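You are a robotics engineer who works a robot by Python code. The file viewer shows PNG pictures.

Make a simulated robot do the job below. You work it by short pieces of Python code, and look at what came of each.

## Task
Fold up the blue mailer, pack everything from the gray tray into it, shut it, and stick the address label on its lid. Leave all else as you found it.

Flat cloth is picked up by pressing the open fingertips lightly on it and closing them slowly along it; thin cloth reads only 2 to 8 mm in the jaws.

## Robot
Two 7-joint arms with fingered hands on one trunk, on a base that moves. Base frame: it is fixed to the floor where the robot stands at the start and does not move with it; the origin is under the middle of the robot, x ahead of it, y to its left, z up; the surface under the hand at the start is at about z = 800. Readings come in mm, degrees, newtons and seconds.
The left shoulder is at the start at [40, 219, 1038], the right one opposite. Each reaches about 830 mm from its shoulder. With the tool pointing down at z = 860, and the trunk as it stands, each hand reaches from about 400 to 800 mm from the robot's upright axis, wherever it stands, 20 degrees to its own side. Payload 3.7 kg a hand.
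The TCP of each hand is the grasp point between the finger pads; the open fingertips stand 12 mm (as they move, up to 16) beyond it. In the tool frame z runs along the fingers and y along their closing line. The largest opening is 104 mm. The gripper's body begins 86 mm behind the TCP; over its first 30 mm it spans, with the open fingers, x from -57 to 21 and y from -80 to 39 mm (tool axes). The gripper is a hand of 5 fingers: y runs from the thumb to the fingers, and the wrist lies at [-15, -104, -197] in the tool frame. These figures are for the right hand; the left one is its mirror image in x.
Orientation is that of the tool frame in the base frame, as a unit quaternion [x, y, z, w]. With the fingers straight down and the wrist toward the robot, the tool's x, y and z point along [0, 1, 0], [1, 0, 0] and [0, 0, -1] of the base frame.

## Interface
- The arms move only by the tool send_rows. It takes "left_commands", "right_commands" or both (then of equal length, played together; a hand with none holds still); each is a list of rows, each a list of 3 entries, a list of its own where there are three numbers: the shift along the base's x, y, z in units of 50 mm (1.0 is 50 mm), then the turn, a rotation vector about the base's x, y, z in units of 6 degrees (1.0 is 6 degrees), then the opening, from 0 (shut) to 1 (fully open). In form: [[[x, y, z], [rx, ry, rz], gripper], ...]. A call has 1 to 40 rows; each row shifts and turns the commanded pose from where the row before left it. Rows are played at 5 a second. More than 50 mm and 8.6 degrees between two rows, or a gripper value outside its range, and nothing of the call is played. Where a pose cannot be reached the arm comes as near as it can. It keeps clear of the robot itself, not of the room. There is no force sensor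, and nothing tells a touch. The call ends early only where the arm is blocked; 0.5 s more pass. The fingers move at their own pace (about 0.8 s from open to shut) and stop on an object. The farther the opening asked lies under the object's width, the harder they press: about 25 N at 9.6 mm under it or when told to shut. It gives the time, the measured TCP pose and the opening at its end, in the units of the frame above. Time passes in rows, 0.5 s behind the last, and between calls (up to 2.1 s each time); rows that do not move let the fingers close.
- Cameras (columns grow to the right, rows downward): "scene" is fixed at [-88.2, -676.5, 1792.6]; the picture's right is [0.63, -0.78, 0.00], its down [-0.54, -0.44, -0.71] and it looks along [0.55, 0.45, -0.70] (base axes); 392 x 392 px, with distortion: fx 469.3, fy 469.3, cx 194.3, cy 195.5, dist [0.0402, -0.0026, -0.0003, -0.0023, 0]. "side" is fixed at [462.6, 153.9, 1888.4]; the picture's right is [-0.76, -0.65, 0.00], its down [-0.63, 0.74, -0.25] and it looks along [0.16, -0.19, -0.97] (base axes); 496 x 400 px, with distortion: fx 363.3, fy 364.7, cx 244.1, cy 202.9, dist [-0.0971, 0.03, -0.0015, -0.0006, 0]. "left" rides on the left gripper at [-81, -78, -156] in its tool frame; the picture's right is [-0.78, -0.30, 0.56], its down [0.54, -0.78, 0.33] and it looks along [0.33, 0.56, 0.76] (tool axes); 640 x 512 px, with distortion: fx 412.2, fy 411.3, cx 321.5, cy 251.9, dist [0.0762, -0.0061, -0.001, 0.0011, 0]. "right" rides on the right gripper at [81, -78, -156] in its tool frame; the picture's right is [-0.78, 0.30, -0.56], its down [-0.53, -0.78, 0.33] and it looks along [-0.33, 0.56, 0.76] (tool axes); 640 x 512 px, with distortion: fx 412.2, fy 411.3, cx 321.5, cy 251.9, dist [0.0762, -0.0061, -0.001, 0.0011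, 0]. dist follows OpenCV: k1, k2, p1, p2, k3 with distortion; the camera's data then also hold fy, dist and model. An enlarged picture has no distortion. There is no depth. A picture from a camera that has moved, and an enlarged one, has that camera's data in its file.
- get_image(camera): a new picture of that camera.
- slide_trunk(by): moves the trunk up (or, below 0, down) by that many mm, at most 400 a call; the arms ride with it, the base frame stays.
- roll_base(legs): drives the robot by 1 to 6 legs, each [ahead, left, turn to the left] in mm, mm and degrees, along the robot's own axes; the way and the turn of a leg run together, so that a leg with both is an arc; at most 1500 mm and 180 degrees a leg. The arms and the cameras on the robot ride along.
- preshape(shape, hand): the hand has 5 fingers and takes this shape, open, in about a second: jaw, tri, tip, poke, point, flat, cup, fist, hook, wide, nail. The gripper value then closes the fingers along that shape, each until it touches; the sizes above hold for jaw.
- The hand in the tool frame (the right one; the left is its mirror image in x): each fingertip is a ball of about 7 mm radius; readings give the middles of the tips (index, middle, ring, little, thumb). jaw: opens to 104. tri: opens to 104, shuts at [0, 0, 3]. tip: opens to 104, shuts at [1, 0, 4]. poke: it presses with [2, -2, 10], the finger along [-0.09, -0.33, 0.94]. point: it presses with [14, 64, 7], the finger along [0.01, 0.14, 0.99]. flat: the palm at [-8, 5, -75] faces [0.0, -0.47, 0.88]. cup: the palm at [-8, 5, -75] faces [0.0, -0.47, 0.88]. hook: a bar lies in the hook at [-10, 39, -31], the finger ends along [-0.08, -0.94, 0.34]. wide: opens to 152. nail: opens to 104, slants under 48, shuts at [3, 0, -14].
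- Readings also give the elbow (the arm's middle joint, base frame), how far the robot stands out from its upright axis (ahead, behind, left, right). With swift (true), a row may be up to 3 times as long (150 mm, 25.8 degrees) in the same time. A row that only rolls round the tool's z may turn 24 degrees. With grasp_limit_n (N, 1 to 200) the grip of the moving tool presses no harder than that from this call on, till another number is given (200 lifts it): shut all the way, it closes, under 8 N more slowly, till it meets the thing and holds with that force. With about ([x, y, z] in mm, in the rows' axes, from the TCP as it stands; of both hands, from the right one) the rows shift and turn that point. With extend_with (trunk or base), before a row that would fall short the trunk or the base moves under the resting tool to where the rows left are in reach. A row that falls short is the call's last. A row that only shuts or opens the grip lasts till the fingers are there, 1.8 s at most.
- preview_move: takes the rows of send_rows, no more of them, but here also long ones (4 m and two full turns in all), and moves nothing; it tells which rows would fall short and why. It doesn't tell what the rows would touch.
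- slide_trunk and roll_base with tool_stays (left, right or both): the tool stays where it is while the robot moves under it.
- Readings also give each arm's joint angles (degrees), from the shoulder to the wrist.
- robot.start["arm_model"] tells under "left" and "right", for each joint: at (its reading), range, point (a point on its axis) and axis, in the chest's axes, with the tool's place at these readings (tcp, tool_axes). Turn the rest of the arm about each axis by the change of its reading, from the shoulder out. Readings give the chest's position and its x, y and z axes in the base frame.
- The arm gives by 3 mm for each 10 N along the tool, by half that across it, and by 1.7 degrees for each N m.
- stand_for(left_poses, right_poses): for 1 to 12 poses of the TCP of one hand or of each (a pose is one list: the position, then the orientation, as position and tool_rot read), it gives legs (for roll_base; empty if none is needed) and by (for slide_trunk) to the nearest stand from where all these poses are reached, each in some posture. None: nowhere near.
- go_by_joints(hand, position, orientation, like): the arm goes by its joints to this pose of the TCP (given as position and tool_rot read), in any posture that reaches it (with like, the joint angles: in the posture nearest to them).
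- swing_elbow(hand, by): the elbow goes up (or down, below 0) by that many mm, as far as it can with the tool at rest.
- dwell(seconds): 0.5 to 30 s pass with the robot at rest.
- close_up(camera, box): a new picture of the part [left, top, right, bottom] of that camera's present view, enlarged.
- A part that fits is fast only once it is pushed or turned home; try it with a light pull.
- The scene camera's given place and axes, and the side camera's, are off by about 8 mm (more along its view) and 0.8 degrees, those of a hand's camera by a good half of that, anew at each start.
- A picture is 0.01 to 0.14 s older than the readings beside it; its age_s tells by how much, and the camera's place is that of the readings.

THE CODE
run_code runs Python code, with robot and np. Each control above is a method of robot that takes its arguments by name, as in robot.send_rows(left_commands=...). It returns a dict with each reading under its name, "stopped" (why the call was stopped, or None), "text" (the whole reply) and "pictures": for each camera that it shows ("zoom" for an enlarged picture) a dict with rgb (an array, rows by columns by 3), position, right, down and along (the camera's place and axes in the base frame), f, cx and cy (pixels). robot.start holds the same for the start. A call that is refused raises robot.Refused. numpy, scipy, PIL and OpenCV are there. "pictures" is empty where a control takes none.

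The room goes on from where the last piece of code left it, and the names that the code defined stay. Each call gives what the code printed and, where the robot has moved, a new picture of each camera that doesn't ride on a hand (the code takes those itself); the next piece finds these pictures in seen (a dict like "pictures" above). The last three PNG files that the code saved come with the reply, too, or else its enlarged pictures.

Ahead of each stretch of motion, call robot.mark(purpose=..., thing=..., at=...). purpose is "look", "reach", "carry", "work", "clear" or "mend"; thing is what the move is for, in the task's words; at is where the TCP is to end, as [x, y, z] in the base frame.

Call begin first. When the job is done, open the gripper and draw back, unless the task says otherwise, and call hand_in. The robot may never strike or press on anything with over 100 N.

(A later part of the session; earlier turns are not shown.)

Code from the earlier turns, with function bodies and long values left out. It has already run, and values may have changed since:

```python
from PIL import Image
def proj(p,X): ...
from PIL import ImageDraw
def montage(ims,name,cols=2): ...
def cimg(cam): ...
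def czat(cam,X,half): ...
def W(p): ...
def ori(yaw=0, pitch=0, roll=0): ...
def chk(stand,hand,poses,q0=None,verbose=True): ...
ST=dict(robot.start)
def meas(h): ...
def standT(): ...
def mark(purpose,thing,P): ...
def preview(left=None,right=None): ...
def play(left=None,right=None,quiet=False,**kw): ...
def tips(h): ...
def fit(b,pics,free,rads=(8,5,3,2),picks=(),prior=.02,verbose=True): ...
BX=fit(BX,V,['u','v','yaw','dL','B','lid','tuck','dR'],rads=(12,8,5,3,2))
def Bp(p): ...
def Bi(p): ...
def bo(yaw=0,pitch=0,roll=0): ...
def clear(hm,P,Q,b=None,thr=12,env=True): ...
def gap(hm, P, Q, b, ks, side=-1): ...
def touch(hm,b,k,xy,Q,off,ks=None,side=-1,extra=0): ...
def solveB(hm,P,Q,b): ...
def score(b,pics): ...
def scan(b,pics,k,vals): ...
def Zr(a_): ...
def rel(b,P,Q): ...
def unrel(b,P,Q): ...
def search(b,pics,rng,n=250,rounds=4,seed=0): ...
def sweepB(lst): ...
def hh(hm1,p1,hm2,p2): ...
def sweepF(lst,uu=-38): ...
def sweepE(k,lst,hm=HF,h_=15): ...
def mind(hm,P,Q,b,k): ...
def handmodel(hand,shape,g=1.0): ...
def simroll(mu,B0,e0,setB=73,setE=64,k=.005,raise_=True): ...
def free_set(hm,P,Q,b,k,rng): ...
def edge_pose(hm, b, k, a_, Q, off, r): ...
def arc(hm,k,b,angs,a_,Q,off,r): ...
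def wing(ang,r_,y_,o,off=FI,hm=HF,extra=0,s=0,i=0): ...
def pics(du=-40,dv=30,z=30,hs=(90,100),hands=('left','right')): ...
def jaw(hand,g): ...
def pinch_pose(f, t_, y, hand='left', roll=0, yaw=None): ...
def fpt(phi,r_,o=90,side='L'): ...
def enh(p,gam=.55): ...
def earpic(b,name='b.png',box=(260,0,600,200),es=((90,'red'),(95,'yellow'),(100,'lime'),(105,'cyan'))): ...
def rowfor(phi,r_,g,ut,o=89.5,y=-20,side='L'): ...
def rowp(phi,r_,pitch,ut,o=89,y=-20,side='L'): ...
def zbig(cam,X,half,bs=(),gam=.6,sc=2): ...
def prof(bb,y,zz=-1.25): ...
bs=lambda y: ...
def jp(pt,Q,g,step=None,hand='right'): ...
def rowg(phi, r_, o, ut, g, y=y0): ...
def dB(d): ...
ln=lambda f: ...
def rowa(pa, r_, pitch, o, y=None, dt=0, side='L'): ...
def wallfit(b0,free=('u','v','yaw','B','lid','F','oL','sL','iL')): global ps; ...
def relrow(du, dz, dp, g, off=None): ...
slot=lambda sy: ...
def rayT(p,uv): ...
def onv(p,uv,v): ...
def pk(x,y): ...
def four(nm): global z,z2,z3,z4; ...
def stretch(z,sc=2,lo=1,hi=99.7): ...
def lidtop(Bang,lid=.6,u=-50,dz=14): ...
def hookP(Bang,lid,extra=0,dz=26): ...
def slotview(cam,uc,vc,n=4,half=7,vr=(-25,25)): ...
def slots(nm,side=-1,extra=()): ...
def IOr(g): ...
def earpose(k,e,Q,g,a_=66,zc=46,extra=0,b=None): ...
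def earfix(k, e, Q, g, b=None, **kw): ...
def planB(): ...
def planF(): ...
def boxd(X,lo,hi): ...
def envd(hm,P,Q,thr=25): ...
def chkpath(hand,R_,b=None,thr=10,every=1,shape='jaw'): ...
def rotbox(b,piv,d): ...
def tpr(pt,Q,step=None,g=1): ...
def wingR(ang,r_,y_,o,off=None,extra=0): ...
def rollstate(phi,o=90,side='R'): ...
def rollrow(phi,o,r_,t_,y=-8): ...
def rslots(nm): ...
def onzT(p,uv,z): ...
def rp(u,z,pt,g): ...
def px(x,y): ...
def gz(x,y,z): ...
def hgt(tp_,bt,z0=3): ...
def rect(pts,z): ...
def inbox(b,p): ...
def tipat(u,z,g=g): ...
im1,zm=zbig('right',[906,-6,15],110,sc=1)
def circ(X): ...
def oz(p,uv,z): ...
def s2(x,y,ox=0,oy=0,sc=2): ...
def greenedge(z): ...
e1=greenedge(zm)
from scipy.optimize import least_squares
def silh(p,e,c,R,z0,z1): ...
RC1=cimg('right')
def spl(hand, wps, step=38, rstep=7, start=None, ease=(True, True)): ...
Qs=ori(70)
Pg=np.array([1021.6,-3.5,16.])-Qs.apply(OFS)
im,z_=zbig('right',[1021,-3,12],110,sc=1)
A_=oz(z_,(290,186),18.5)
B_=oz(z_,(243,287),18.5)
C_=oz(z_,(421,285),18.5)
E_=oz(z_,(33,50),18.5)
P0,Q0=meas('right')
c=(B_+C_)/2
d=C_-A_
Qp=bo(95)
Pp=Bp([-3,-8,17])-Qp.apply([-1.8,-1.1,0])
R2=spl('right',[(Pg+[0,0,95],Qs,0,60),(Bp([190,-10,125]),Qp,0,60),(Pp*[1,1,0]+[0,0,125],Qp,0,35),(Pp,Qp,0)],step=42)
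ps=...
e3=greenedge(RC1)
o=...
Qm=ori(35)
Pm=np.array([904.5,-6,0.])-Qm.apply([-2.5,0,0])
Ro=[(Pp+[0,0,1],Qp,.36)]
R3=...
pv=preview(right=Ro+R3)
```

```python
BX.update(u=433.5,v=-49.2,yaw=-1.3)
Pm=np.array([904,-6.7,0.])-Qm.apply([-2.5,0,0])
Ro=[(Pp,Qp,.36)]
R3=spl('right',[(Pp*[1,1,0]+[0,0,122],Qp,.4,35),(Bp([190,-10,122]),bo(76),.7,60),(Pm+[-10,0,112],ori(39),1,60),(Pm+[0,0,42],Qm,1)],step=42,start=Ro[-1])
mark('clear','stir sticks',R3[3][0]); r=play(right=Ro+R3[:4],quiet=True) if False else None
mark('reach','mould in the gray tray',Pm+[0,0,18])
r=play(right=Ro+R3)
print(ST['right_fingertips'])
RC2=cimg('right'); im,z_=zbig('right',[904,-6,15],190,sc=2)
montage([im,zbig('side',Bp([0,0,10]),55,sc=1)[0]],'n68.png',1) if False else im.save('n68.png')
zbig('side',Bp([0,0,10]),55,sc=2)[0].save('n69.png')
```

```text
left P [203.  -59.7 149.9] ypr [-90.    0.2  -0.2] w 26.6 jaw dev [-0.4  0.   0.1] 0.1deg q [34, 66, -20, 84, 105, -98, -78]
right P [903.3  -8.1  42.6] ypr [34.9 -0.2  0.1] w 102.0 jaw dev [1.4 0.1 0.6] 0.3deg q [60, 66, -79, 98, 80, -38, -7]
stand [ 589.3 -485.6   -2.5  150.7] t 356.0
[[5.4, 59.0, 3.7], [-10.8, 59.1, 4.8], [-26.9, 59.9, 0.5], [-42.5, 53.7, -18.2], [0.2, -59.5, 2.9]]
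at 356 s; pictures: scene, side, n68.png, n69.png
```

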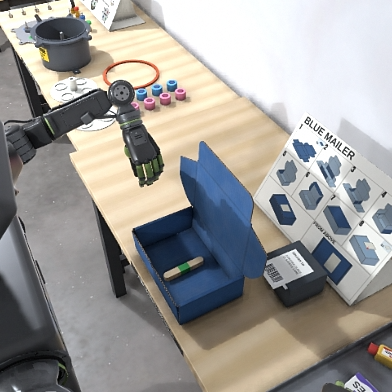

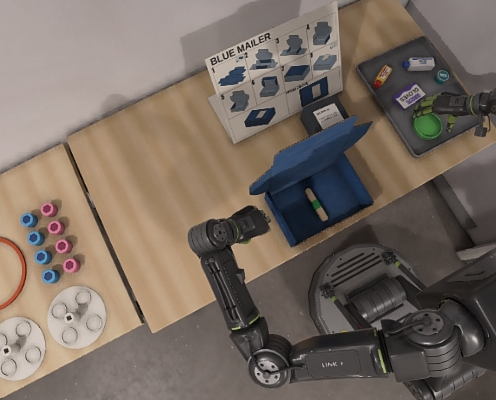

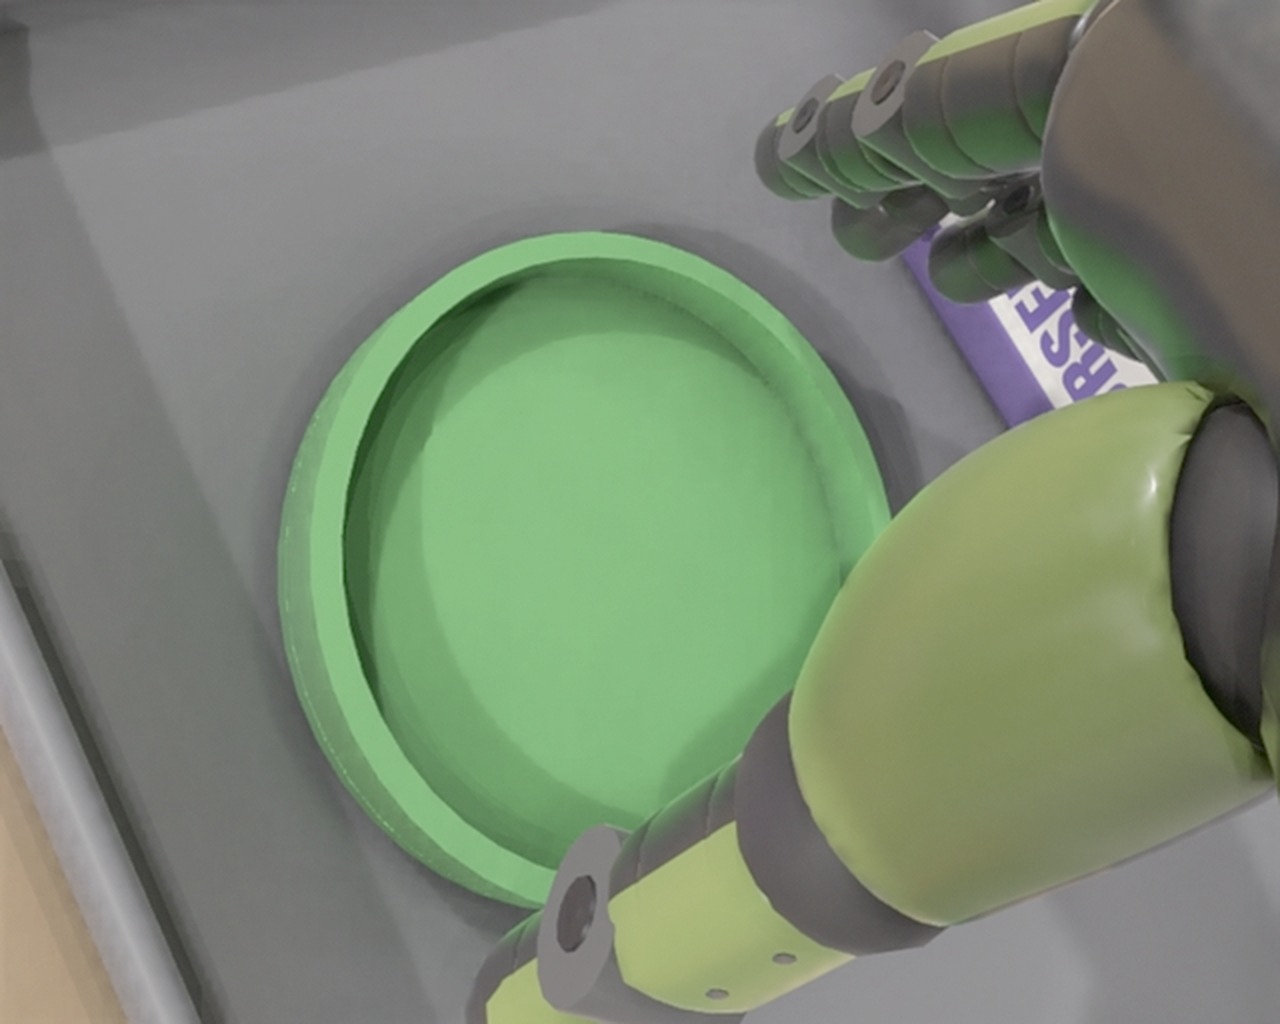

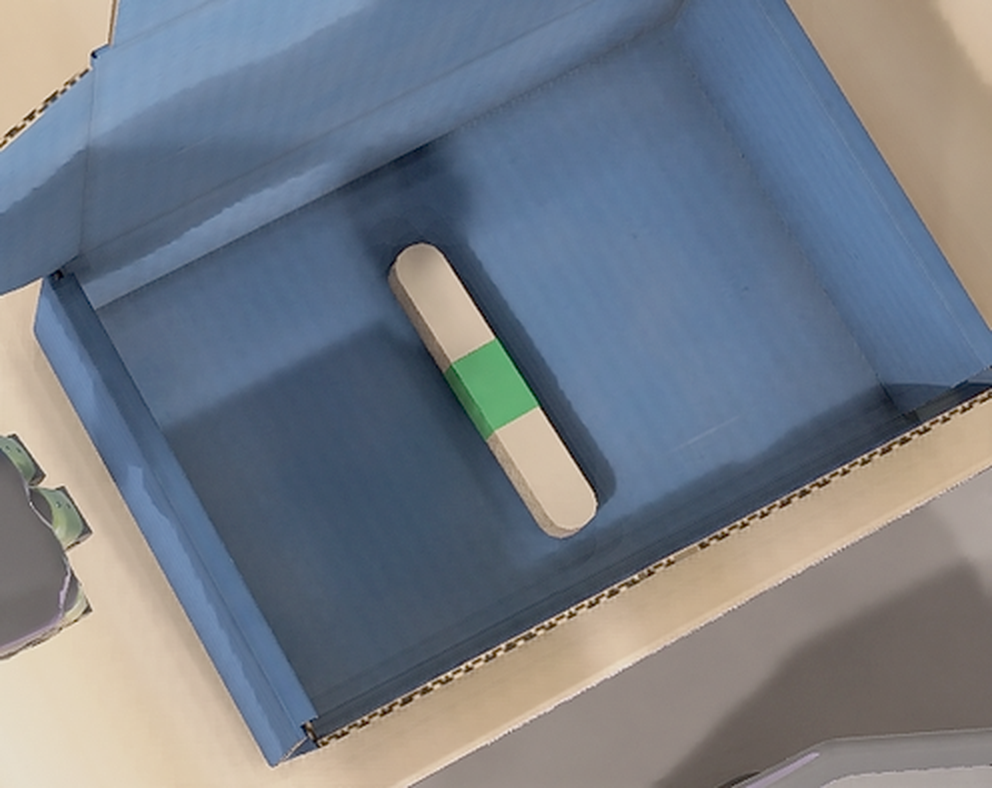

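```python
e4=greenedge(z_); 
keep=(e4[:,0]<447)&(e4[:,1]<440)&~((e4[:,0]>270)&(e4[:,1]>250))&(e4[:,1]>110)
e4=e4[keep]; print(len(e4))
for zt in (15,16.4,18):
    o=least_squares(lambda x:silh(z_,e4,x[:2],x[2],x[3],zt),[904,-6,48.6,4],diff_step=1e-3,loss='soft_l1'); P0,Q0=meas('right'); print(zt,o.x.round(1),np.median(np.abs(o.fun)).round(2),Q0.inv().apply(np.r_[o.x[:2],zt]-P0).round(1))
# where the camera sees the finger tips against the readings
im=Image.fromarray(enh(RC2,.7)['rgb']).resize((1280,1024),Image.LANCZOS); d=ImageDraw.Draw(im)
for t_ in tips('right'):
    x,y=(proj(RC2,W(t_))+.5)*2; rr=7*2*RC2['f']/np.linalg.norm(W(t_)-RC2['position']); d.ellipse([x-rr,y-rr,x+rr,y+rr],outline='red')
im.crop((300,250,1000,1024)).save('n70.png')
zz=czat('side',W(Bp([0,0,10])),55); print([Bi(oz(zz,s2(*uv),17)).round(1) for uv in [(410,243),(581,526),(452,362),(495,430),(497,339),(539,407)]])
```

```text
585
15 [904.   -4.4  48.8   1.9] 0.25 [-2.6  2.7 27.6]
16.4 [903.8  -5.3  48.4   3.4] 0.25 [-2.   2.1 26.2]
18 [903.6  -6.2  48.    5.2] 0.25 [-1.3  1.5 24.6]
[array([-2.5, 52.3, 17. ]), array([ -0.7, -62.8,  17. ]), array([-11. ,   8.1,  17. ]), array([ -9.9, -19.9,  17. ]), array([ 7.1,  8. , 17. ]), array([  7.7, -19.8,  17. ])]
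at 356 s; pictures: n70.png
```

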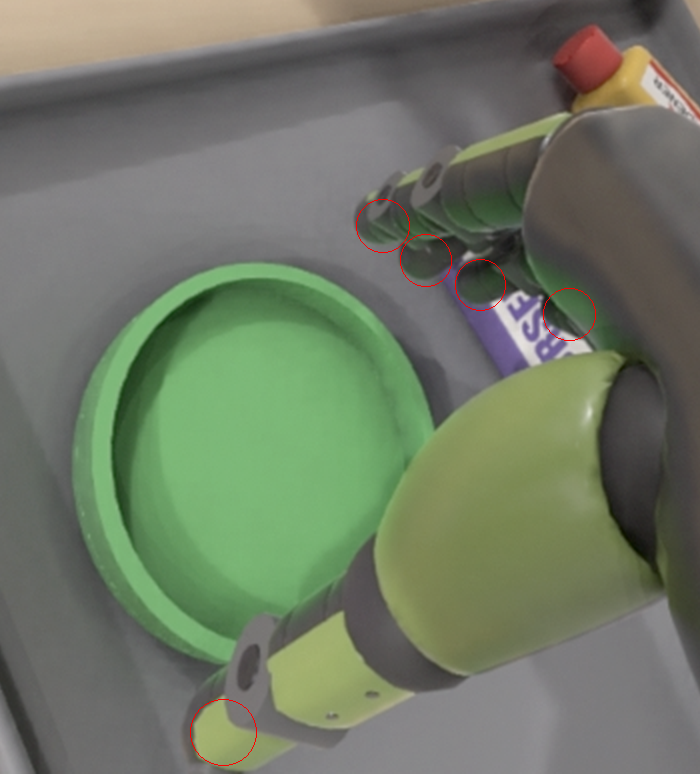

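```python
Pg=np.array([902.2,-7.8,18.])
R1=spl('right',[(Pg,Qm,1)],step=12,ease=(False,True))+[(Pg,Qm,.7),(Pg,Qm,.7)]
r=play(right=R1,grasp_limit_n=12)
print(ST['right_fingertips'])
im,z_=zbig('right',[904,-6,15],210,sc=2); im.save('n71.png')
```

```text
left P [203.1 -59.9 150.3] ypr [-90.    0.1  -0.1] w 26.6 jaw dev [-0.4 -0.2  0.5] 0.0deg q [34, 66, -20, 84, 105, -98, -78]
right P [901.2  -5.7  18.9] ypr [34.9 -0.2  0. ] w 92.3 jaw dev [-1.   2.1  0.9] 0.2deg q [58, 64, -80, 96, 79, -36, -8]
stand [ 589.3 -485.6   -2.5  150.7] t 358.7
[[5.8, 51.9, 4.2], [-10.3, 52.0, 3.9], [-27.3, 47.8, 0.4], [-42.1, 44.7, -12.5], [-1.7, -52.3, 3.3]]
at 359 s; pictures: scene, side, n71.png
```

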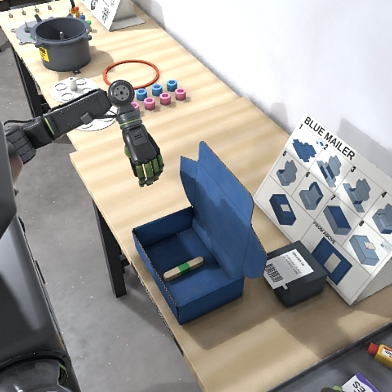

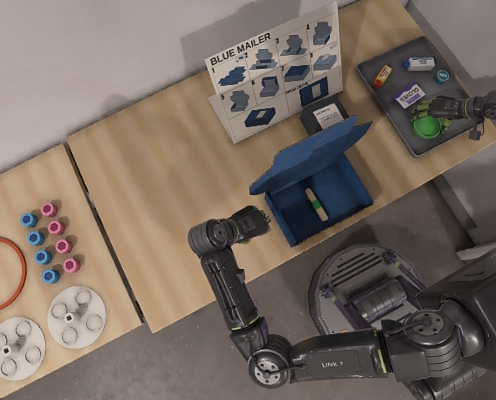

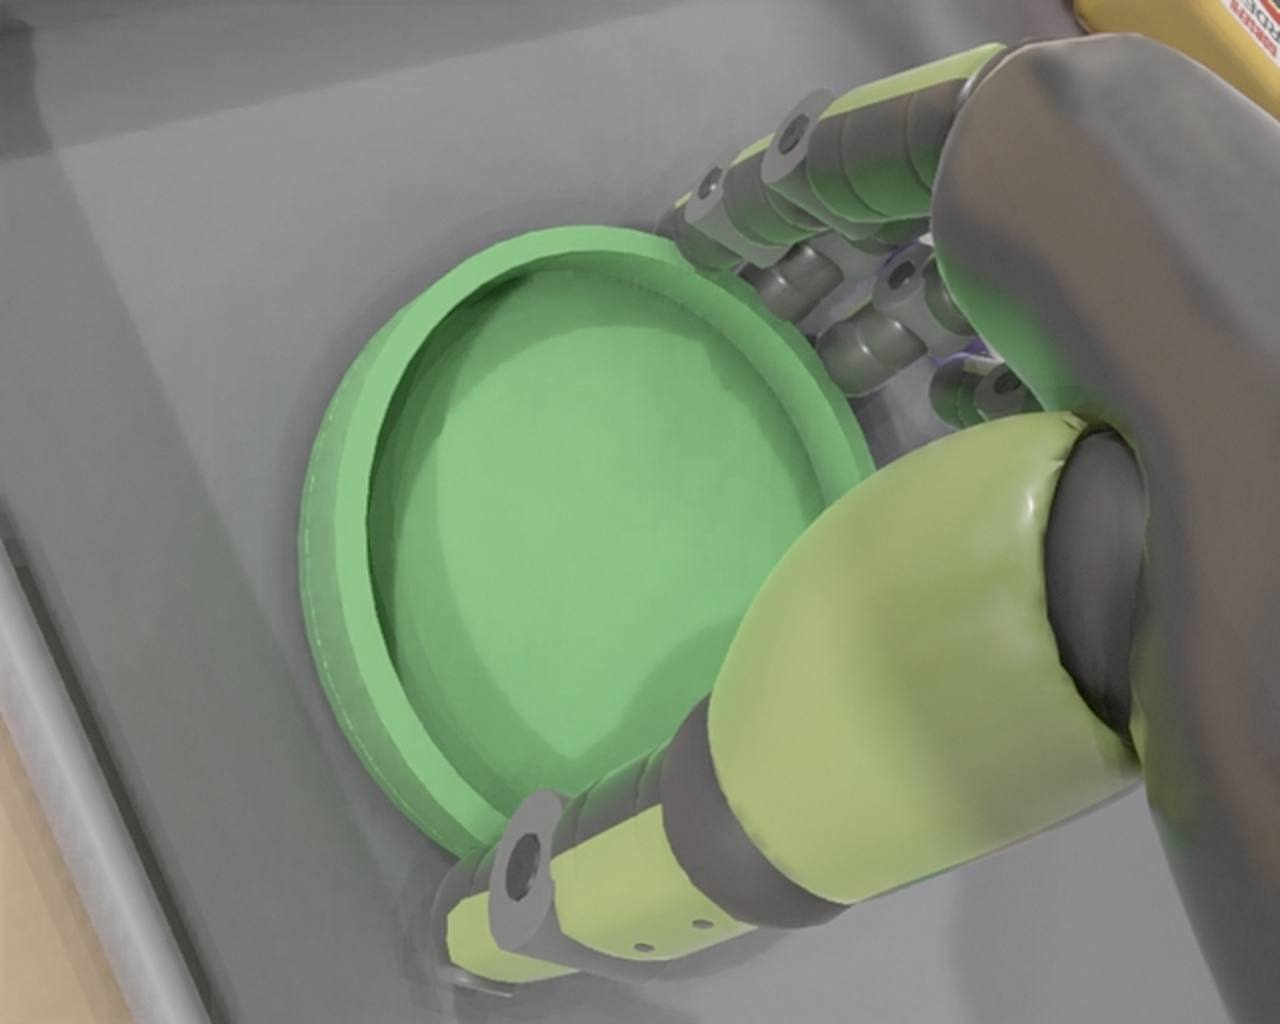

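```python
e4=greenedge(z_); keep=(e4[:,0]<325)&(e4[:,1]<420)&~((e4[:,0]>235)&(e4[:,1]>200))&(e4[:,1]>108); e4=e4[keep]
o=least_squares(lambda x:silh(z_,e4,x[:2],48.3,4,17),[904,-6],diff_step=1e-3,loss='soft_l1'); P0,Q0=meas('right'); off=Q0.inv().apply(np.r_[o.x[:2],P0[2]]-P0); print(o.x,off.round(1))
off=np.clip(off,[-5,-1,0],[0,1,0])
Qp=bo(33); Pp=Bp([-64.5,-1,16.3])-Qp.apply(off)
Ra=[(Pg+[0,0,6],Qm,.7),(Pg+[0,0,18],Qm,.7),(Pg+[0,0,32],Qm,.7)]
R2=spl('right',[(Pg+[-15,-10,105],Qm,.7,60),(Bp([200,-12,122]),Qp,.7,60),(Pp*[1,1,0]+[0,0,122],Qp,.7,30),(Pp,Qp,.7)],step=38,start=Ra[-1])
chkpath('right',[(p,q,.9) for p,q,g in R2],thr=14)
pv=preview(right=Ra+R2)
if 'every row' in pv['text']:
    mark('carry','mould',Pp)
    r=play(right=Ra); w=ST['right_gripper_width']
    zc=czat('right',W(meas('right')[0]),210); Image.fromarray(enh(zc,.7)['rgb']).save('n72.png')
    if 88<w<97 and ST['right_fingertips'][0][1]>49:
        r=play(right=R2)
        ps=pics(0,0,20,(60,80),('right',))
        montage([Image.fromarray(enh(p,.6)['rgb']) for p in ps],'n73.png',3)
```

```text
[902.65151361  -3.74014484] [-2.3  0.8 -0. ]
[465.  50.  65.] [35.  0.  0.] 0.9 [] []
[457.  46.  88.] [35.  0.  0.] 0.9 [] []
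[433.  38. 114.] [35.  0.  0.] 0.9 [] []
[398.  30. 123.] [34.  0.  0.] 0.9 [] []
[361.  22. 123.] [34.  0.  0.] 0.9 [] []
[325.  14. 122.] [33.  0.  0.] 0.9 [] []
[288.   7. 122.] [33.  0.  0.] 0.9 [] []
[252.  -1. 122.] [32.  0.  0.] 0.9 [] []
[215.  -7. 122.] [32.  0.  0.] 0.9 [] []
[177. -10. 122.] [32.  0.  0.] 0.9 [] []
[140. -10. 122.] [32.  0.  0.] 0.9 [] []
[103.  -9. 122.] [32.  0.  0.] 0.9 [] []
[ 65.  -7. 122.] [32.  0.  0.] 0.9 [] []
[ 28.  -6. 122.] [32.  0.  0.] 0.9 [] []
[-10.  -5. 122.] [32.  0.  0.] 0.9 [] []
[-47.  -4. 121.] [32.  0.  0.] 0.9 [] []
[-66.  -3.  92.] [32.  0.  0.] 0.9 [] []
[-66.  -3.  60.] [32.  0.  0.] 0.9 [] []
[-66.  -3.  39.] [32.  0.  0.] 0.9 [] []
[-66.  -3.  25.] [32.  0.  0.] 0.9 ['index/floor+ 12', 'middle/floor+ 12', 'thumb/floor+ 11', 'thumb/table 14'] []
[-66.  -3.  16.] [32.  0.  0.] 0.9 ['index/floor+ 3', 'middle/floor+ 3', 'ring/floor+ 7', 'thumb/floor+ 2', 'index/table 5', 'middle/table 5', 'ring/table 9', 'thumb/table 5'] []
preview 24 every row is in reach
right fingertips at the last pose, as now bent (base frame): [[539.0, -115.0, 812.0], [542.0, -131.0, 812.0], [541.0, -149.0, 816.0], [541.0, -163.0, 829.0], [438.0, -141.0, 813.0]]
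left P [202.9 -60.  150.3] ypr [-90.    0.1  -0.1] w 26.6 jaw dev [-0.6 -0.2  0.5] 0.0deg q [34, 66, -20, 84, 105, -98, -78]
right P [901.4  -7.3  49.5] ypr [34.9 -0.2  0.1] w 93.7 jaw dev [-0.8  0.5 -0.5] 0.3deg q [60, 66, -78, 99, 80, -40, -7]
stand [ 589.3 -485.6   -2.5  150.7] t 359.7
left P [202.  -60.5 149.6] ypr [-90.    0.1  -0.1] w 26.6 jaw dev [-1.4 -0.8 -0.2] 0.0deg q [35, 66, -20, 84, 106, -98, -78]
right P [366.3 -48.6  17.8] ypr [31.8  0.1 -0.1] w 93.6 jaw dev [-1.1  2.   1.5] 0.1deg q [64, -15, -93, 70, 33, -64, 61]
stand [ 589.3 -485.6   -2.5  148.1] t 364.3
at 364 s; pictures: scene, side, n72.png, n73.png
```

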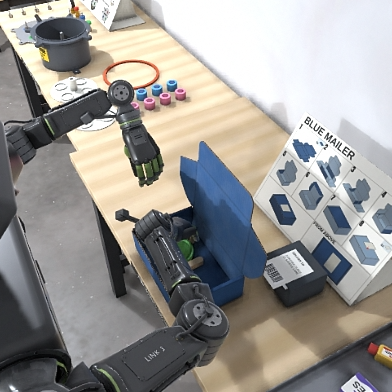

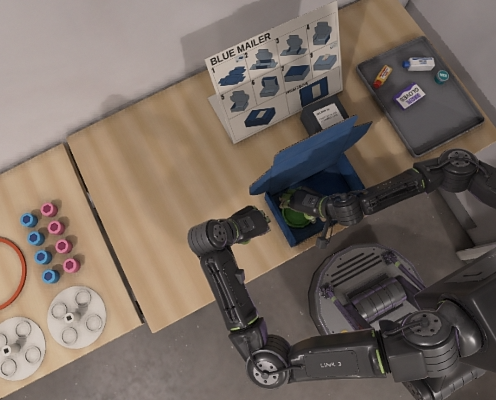

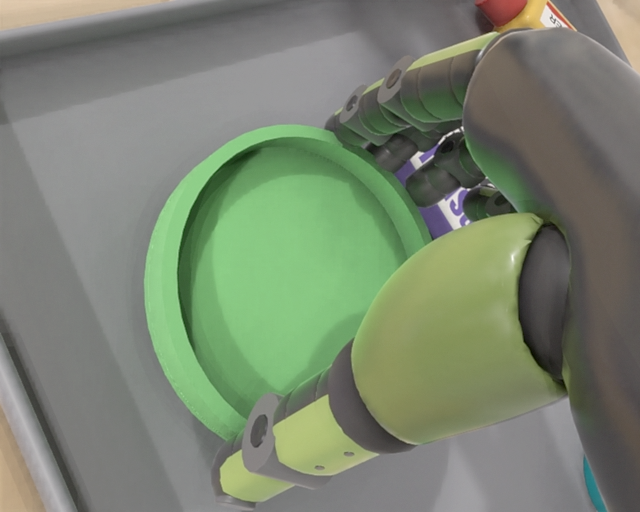

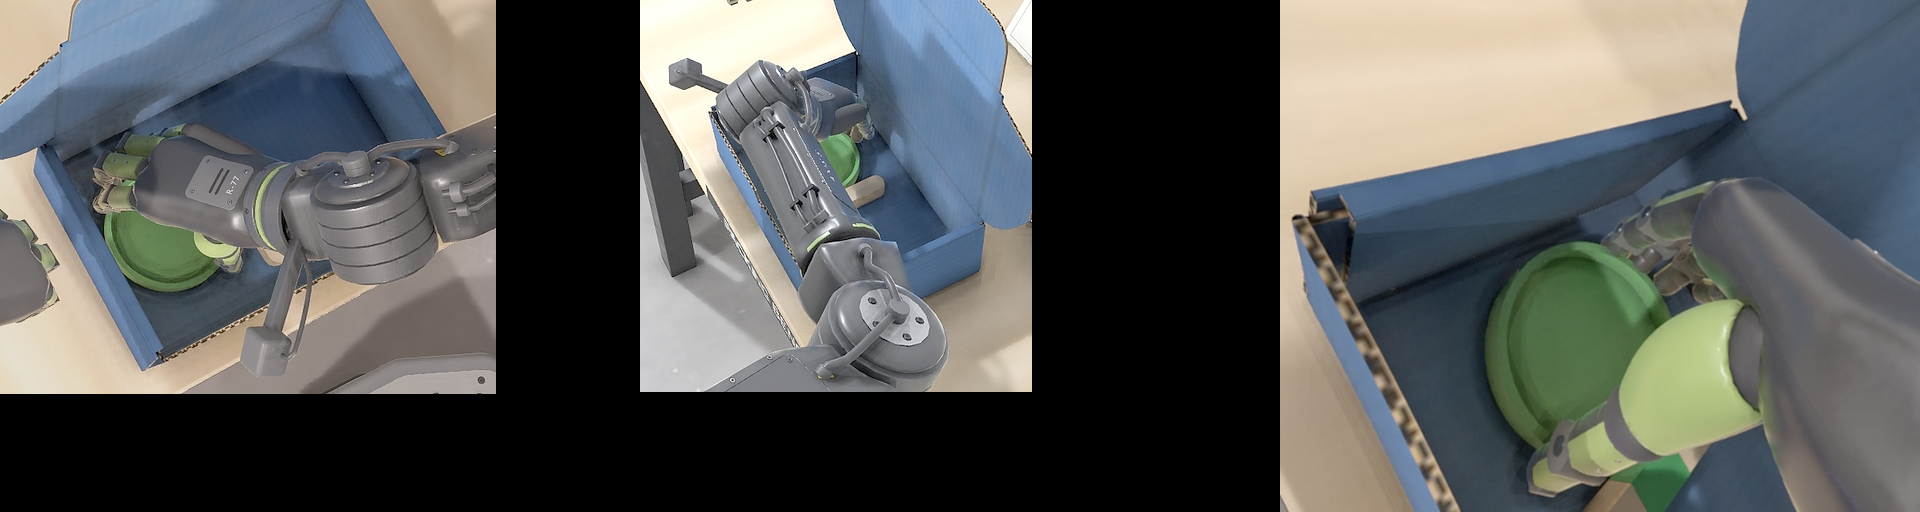

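```python
Qg=ori(6.2); Pgl=np.array([911.3,112.8,0.])-Qg.apply([-3,0,0])
for v_ in (14,16,18):
    Q=bo(0); P=Bp([62,v_,16.3])-Q.apply([-3,0,0]); print(v_,clear(jaw('right',.63),P,Q,BX,thr=14,env=False))
for v_ in (-42,-45):
    Q=bo(0); P=Bp([62,v_,22])-Q.apply([-3,0,0]); print(v_,clear(jaw('right',.36),P,Q,BX,thr=14,env=False))
Ro=[(Pp,Qp,1.)]
R3=spl('right',[(Pp*[1,1,0]+[0,0,122],Qp,1,30),(Bp([230,-15,122]),bo(25),.9,90),(Pgl+[-15,-12,108],ori(8),.78,60),(Pgl+[0,0,48],Qg,.78)],step=42,start=Ro[-1])
chkpath('right',Ro+R3,thr=14); pv=preview(right=Ro+R3)
```

```text
14 ['index/floor+ 3', 'middle/floor+ 3', 'ring/floor+ 7', 'thumb/floor+ 2', 'middle/B+ 8', 'little/sR+ 11', 'little/iR- 11']
16 ['index/floor+ 3', 'middle/floor+ 3', 'ring/floor+ 7', 'thumb/floor+ 2', 'middle/B+ 6', 'ring/B+ 14', 'little/sR+ 11', 'little/iR- 11']
18 ['index/floor+ 3', 'middle/floor+ 3', 'ring/floor+ 7', 'thumb/floor+ 2', 'middle/B+ 4', 'ring/B+ 12', 'little/sR+ 11', 'little/iR- 11']
-42 ['index/floor+ 8', 'middle/floor+ 8', 'ring/floor+ 12', 'thumb/floor+ 8', 'thumb/F+ 3', 'little/sR- 11', 'little/iR- 11']
-45 ['index/floor+ 8', 'middle/floor+ 8', 'ring/floor+ 12', 'thumb/floor+ 8', 'thumb/F+ -0', 'little/sR- 11', 'little/iR- 11']
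[-66.  -3.  16.] [32.  0.  0.] 1.0 ['index/floor+ 3', 'middle/floor+ 3', 'ring/floor+ 7', 'thumb/floor+ 2', 'little/B+ 11', 'index/iL- 13', 'index/table 5', 'middle/table 5', 'ring/table 9', 'thumb/table 5'] []
[-66.  -3.  31.] [32.  0.  0.] 1.0 ['little/B+ 11', 'index/iL- 13'] []
[-66.  -3.  56.] [32.  0.  0.] 1.0 ['little/B+ 12', 'little/lid+ 13', 'index/sL+ 14', 'index/iL- 14'] []
[-66.  -3.  93.] [32.  0.  0.] 1.0 [] []
[-43.  -4. 121.] [31.  0.  0.] 0.99 [] []
[ -2.  -5. 122.] [30.  0.  0.] 0.98 [] []
[ 38.  -7. 122.] [29.  0.  0.] 0.96 [] []
[ 79.  -9. 122.] [28.  0.  0.] 0.95 [] []
[120. -10. 122.] [27.  0.  0.] 0.94 [] []
[160. -11. 122.] [26.  0.  0.] 0.92 [] []
[201.  -7. 121.] [24.  0.  0.] 0.91 [] []
[239.   5. 120.] [23.  0.  0.] 0.89 [] []
[276.  23. 119.] [20.  0.  0.] 0.88 [] []
[309.  46. 117.] [18.  0.  0.] 0.86 [] []
[341.  71. 115.] [16.  0.  0.] 0.84 [] []
[373.  96. 113.] [14.  0.  0.] 0.82 [] []
[405. 121. 111.] [12.  0.  0.] 0.81 [] []
[437. 145. 103.] [8. 0. 0.] 0.78 [] []
[456. 160.  85.] [7. 0. 0.] 0.78 [] []
[465. 167.  68.] [7. 0. 0.] 0.78 [] []
[469. 171.  56.] [6. 0. 0.] 0.78 [] ['thumb/tray 20']
[471. 172.  48.] [6. 0. 0.] 0.78 [] ['thumb/tray 12']
preview 22 every row is in reach
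right fingertips at the last pose, as now bent (base frame): [[496.0, -701.0, 844.0], [492.0, -717.0, 844.0], [484.0, -733.0, 848.0], [479.0, -747.0, 862.0], [394.0, -681.0, 845.0]]
at 364 s; pictures: scene, side
```

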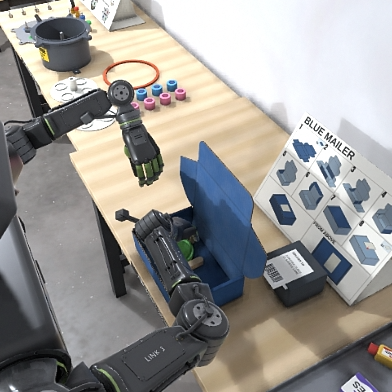

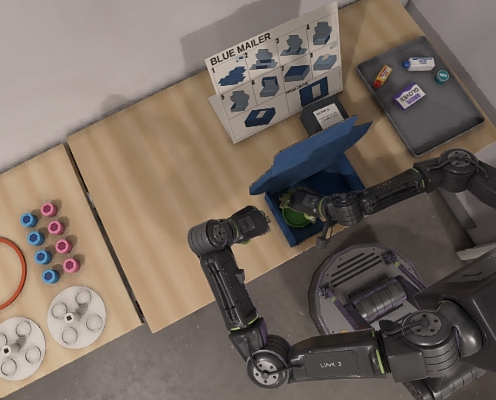

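```python
Pg=Pgl+[0,0,18.5]
R3=spl('right',[(Pp*[1,1,0]+[0,0,122],Qp,1,30),(Bp([230,-15,122]),bo(25),.9,90),(Pgl+[-6,-5,108],Qg,.78,55),(Pg,Qg,.78)],step=42,start=Ro[-1])
mark('clear','mould',R3[3][0]); r=play(right=Ro,quiet=True) if False else None
mark('reach','gloves in the gray tray',Pg)
r=play(right=Ro+R3+[(Pg,Qg,.3),(Pg,Qg,.3)],grasp_limit_n=12)
print(ST['right_fingertips'])
im,z_=zbig('right',[911,113,15],170,sc=2); im.save('n74.png')
im,zz=zbig('side',Bp([0,0,10]),55,sc=2); im.save('n75.png')
```

```text
left P [202.3 -60.2 149.6] ypr [-90.    0.1  -0.1] w 26.6 jaw dev [-1.1 -0.5 -0.2] 0.0deg q [35, 66, -20, 84, 106, -98, -78]
right P [908.6 112.8  18.6] ypr [6.3 0.1 0.1] w 51.7 jaw dev [0.3 0.3 0.1] 0.1deg q [66, 47, -83, 74, 59, -41, 29]
stand [ 589.3 -485.6   -2.5  149.8] t 371.7
[[6.1, 32.4, 4.5], [-10.9, 33.3, 4.6], [-28.4, 31.8, 0.6], [-41.6, 30.3, -12.1], [-0.2, -35.0, 3.8]]
at 372 s; pictures: scene, side, n74.png, n75.png
```

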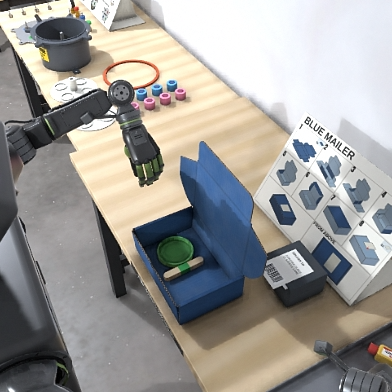

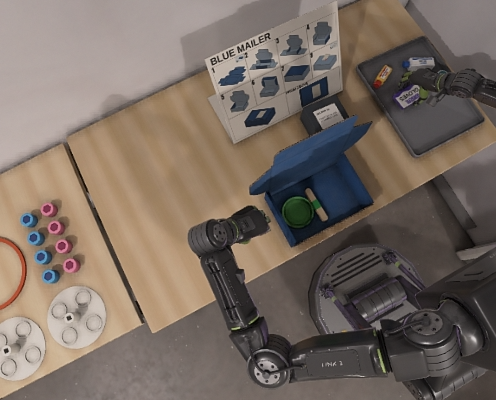

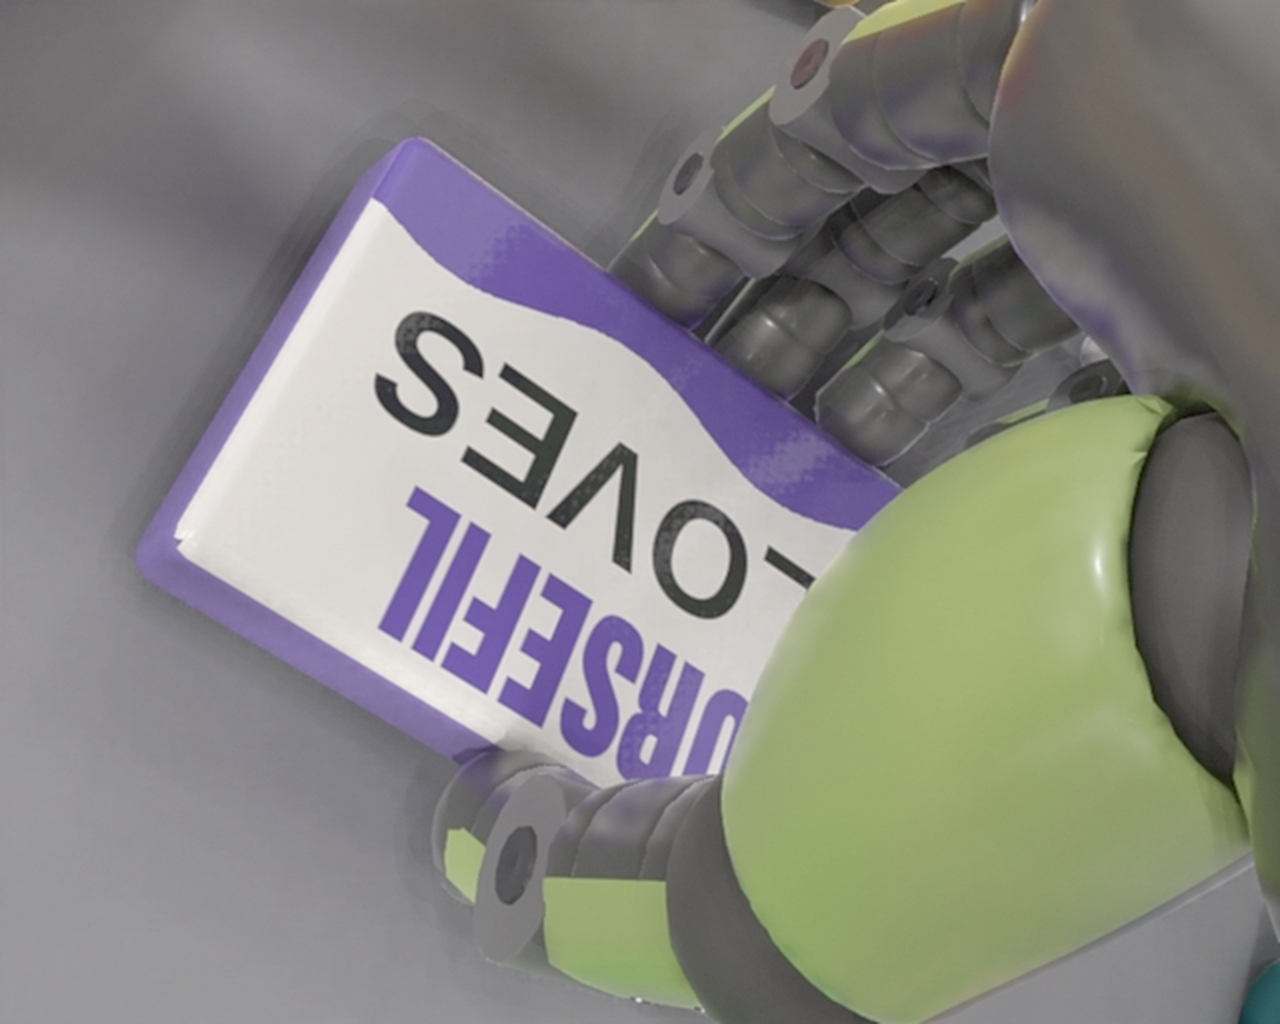

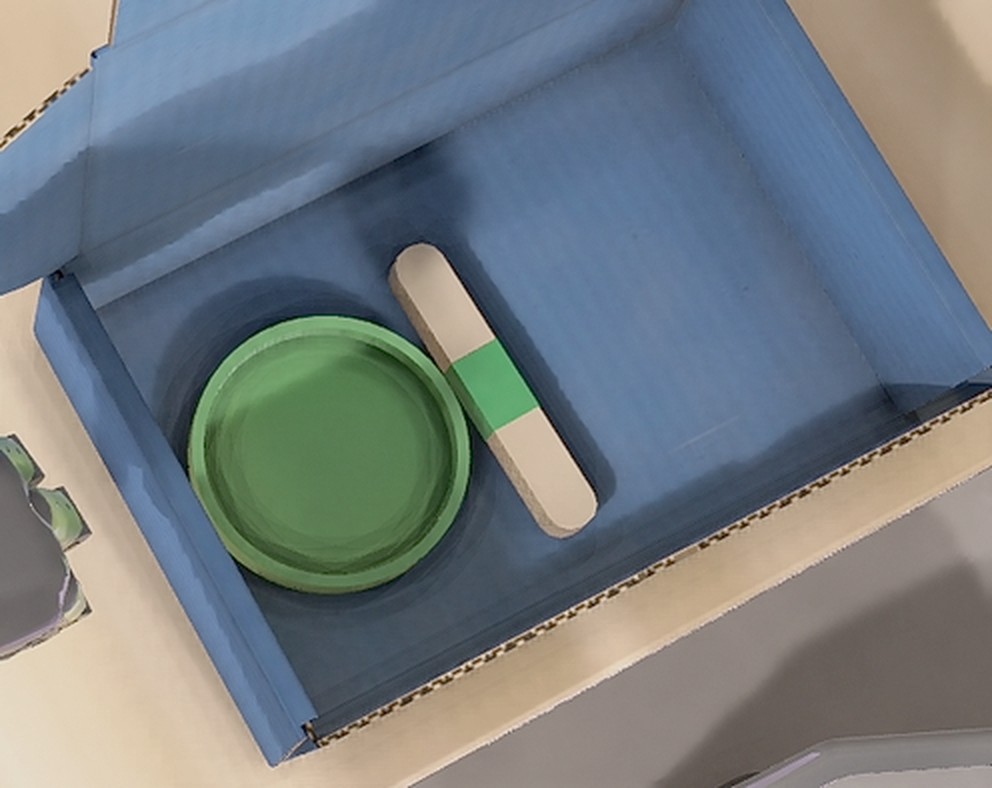

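```python
e=greenedge(zz); e=e[(e[:,0]<225)]
o=least_squares(lambda x:silh(zz,e,x[:2],48.4,2.5,14.8),Bp([-64,0,0])[:2],diff_step=1e-3,loss='cauchy'); MOULD=Bi(np.r_[o.x,0]); print('mould',MOULD.round(1))
P0,Q0=meas('right'); 
c=[Q0.inv().apply(oz(z_,s2(*uv),17)-P0) for uv in [(415,137),(172,545),(895,487)]]; print(np.round(c,1))
xc=(c[0][0]+c[1][0])/2-50; print('centre x',xc,'angle',np.degrees(np.arctan2(c[2][1]-c[0][1],c[0][0]-c[2][0])))
off=np.array([np.clip(xc,-6,0),-1,0])
Qp=bo(0); Pp=Bp([63,16,16.8])-Qp.apply(off)
R2=spl('right',[(Pg+[-8,-8,100],Qg,.3,55),(Bp([235,-20,122]),Qp,.3,80),(Pp*[1,1,0]+[0,-6,122],Qp,.3,30),(Pp,Qp,.3)],step=40)
chkpath('right',[(p,q,.52) for p,q,g in R2],thr=14)
pv=preview(right=R2)
```

```text
mould [-63.4   0.8   0. ]
[[ 44.9  30.1   1.7]
 [ 47.5 -25.5   1.6]
 [-34.6  26.9   1.6]]
centre x -3.812951602461439 angle -2.3410978837438097
[470. 171.  33.] [6. 0. 0.] 0.52 [] ['thumb/tray -3']
[468. 169.  56.] [6. 0. 0.] 0.52 [] ['thumb/tray 20']
[462. 164.  91.] [6. 0. 0.] 0.52 [] []
[440. 146. 115.] [6. 0. 0.] 0.52 [] []
[411. 122. 119.] [4. 0. 0.] 0.52 [] []
[381.  98. 120.] [4. 0. 0.] 0.52 [] []
[352.  74. 120.] [2. 0. 0.] 0.52 [] []
[322.  50. 121.] [2. 0. 0.] 0.52 [] []
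[292.  27. 121.] [1. 0. 0.] 0.52 [] []
[260.   7. 122.] [-0.  0.  0.] 0.52 [] []
[224.  -6. 122.] [-1.  0.  0.] 0.52 [] []
[186.  -9. 122.] [-1.  0.  0.] 0.52 [] []
[149.  -5. 122.] [-1.  0.  0.] 0.52 [] []
[111.   2. 122.] [-1.  0.  0.] 0.52 [] []
[ 74.   9. 119.] [-1.  0.  0.] 0.52 [] []
[59. 13. 87.] [-1.  0.  0.] 0.52 [] []
[59. 15. 57.] [-1.  0.  0.] 0.52 ['middle/lid+ 11'] []
[59. 16. 38.] [-1.  0.  0.] 0.52 ['middle/B+ 9', 'middle/lid+ 9', 'little/sR- 12', 'little/iR- 12'] []
[59. 17. 25.] [-1.  0.  0.] 0.52 ['index/floor+ 12', 'middle/floor+ 12', 'thumb/floor+ 11', 'middle/B+ 7', 'middle/lid+ 14', 'little/sR- 11', 'little/iR- 11', 'thumb/table 14'] []
[59. 17. 17.] [-1.  0.  0.] 0.52 ['index/floor+ 3', 'middle/floor+ 3', 'ring/floor+ 7', 'thumb/floor+ 3', 'middle/B+ 7', 'little/sR+ 11', 'little/iR- 11', 'index/table 6', 'middle/table 6', 'ring/table 10', 'thumb/table 5'] []
preview 20 every row is in reach
right fingertips at the last pose, as now bent (base frame): [[492.0, -260.0, 813.0], [486.0, -276.0, 813.0], [478.0, -292.0, 817.0], [471.0, -304.0, 829.0], [427.0, -240.0, 814.0]]
at 372 s; pictures: scene, side
```

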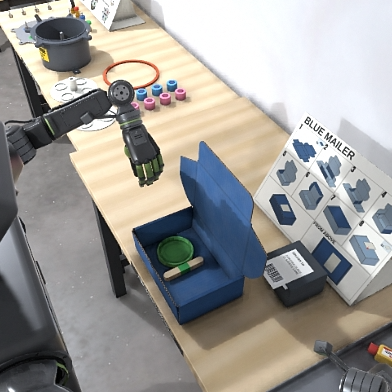

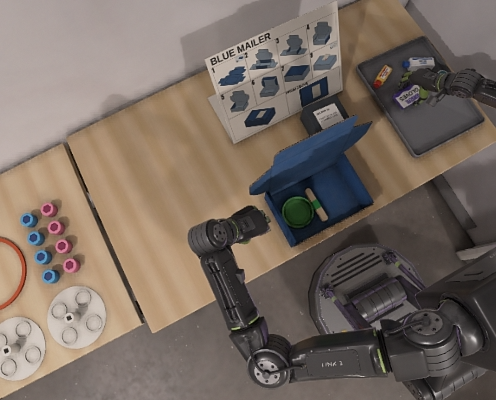

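```python
Qp=bo(2); Pp=Bp([61.5,16,16.8])-Qp.apply(off)
R2=spl('right',[(Pg+[-8,-8,100],Qg,.3,55),(Bp([235,-20,122]),Qp,.3,80),(Pp*[1,1,0]+[0,-6,122],Qp,.3,30),(Pp,Qp,.3)],step=40)
mark('carry','gloves',Pp)
r=play(right=R2)
ps=pics(0,0,20,(60,80),('right',))
montage([Image.fromarray(enh(p,.6)['rgb']) for p in ps],'n76.png',3)
im,zs3=zbig('side',[950,190,15],36,sc=3); im.save('n77.png')
```

```text
left P [202.  -60.5 149.5] ypr [-90.    0.1  -0.1] w 26.6 jaw dev [-1.4 -0.8 -0.3] 0.0deg q [35, 66, -20, 84, 106, -98, -78]
right P [491.8 -31.7  17.6] ypr [ 0.9  0.2 -0.1] w 51.4 jaw dev [0.2 1.9 0.8] 0.3deg q [64, -1, -94, 87, 27, -84, 90]
stand [ 589.3 -485.6   -2.5  149.3] t 376.2
at 376 s; pictures: scene, side, n76.png, n77.png
```

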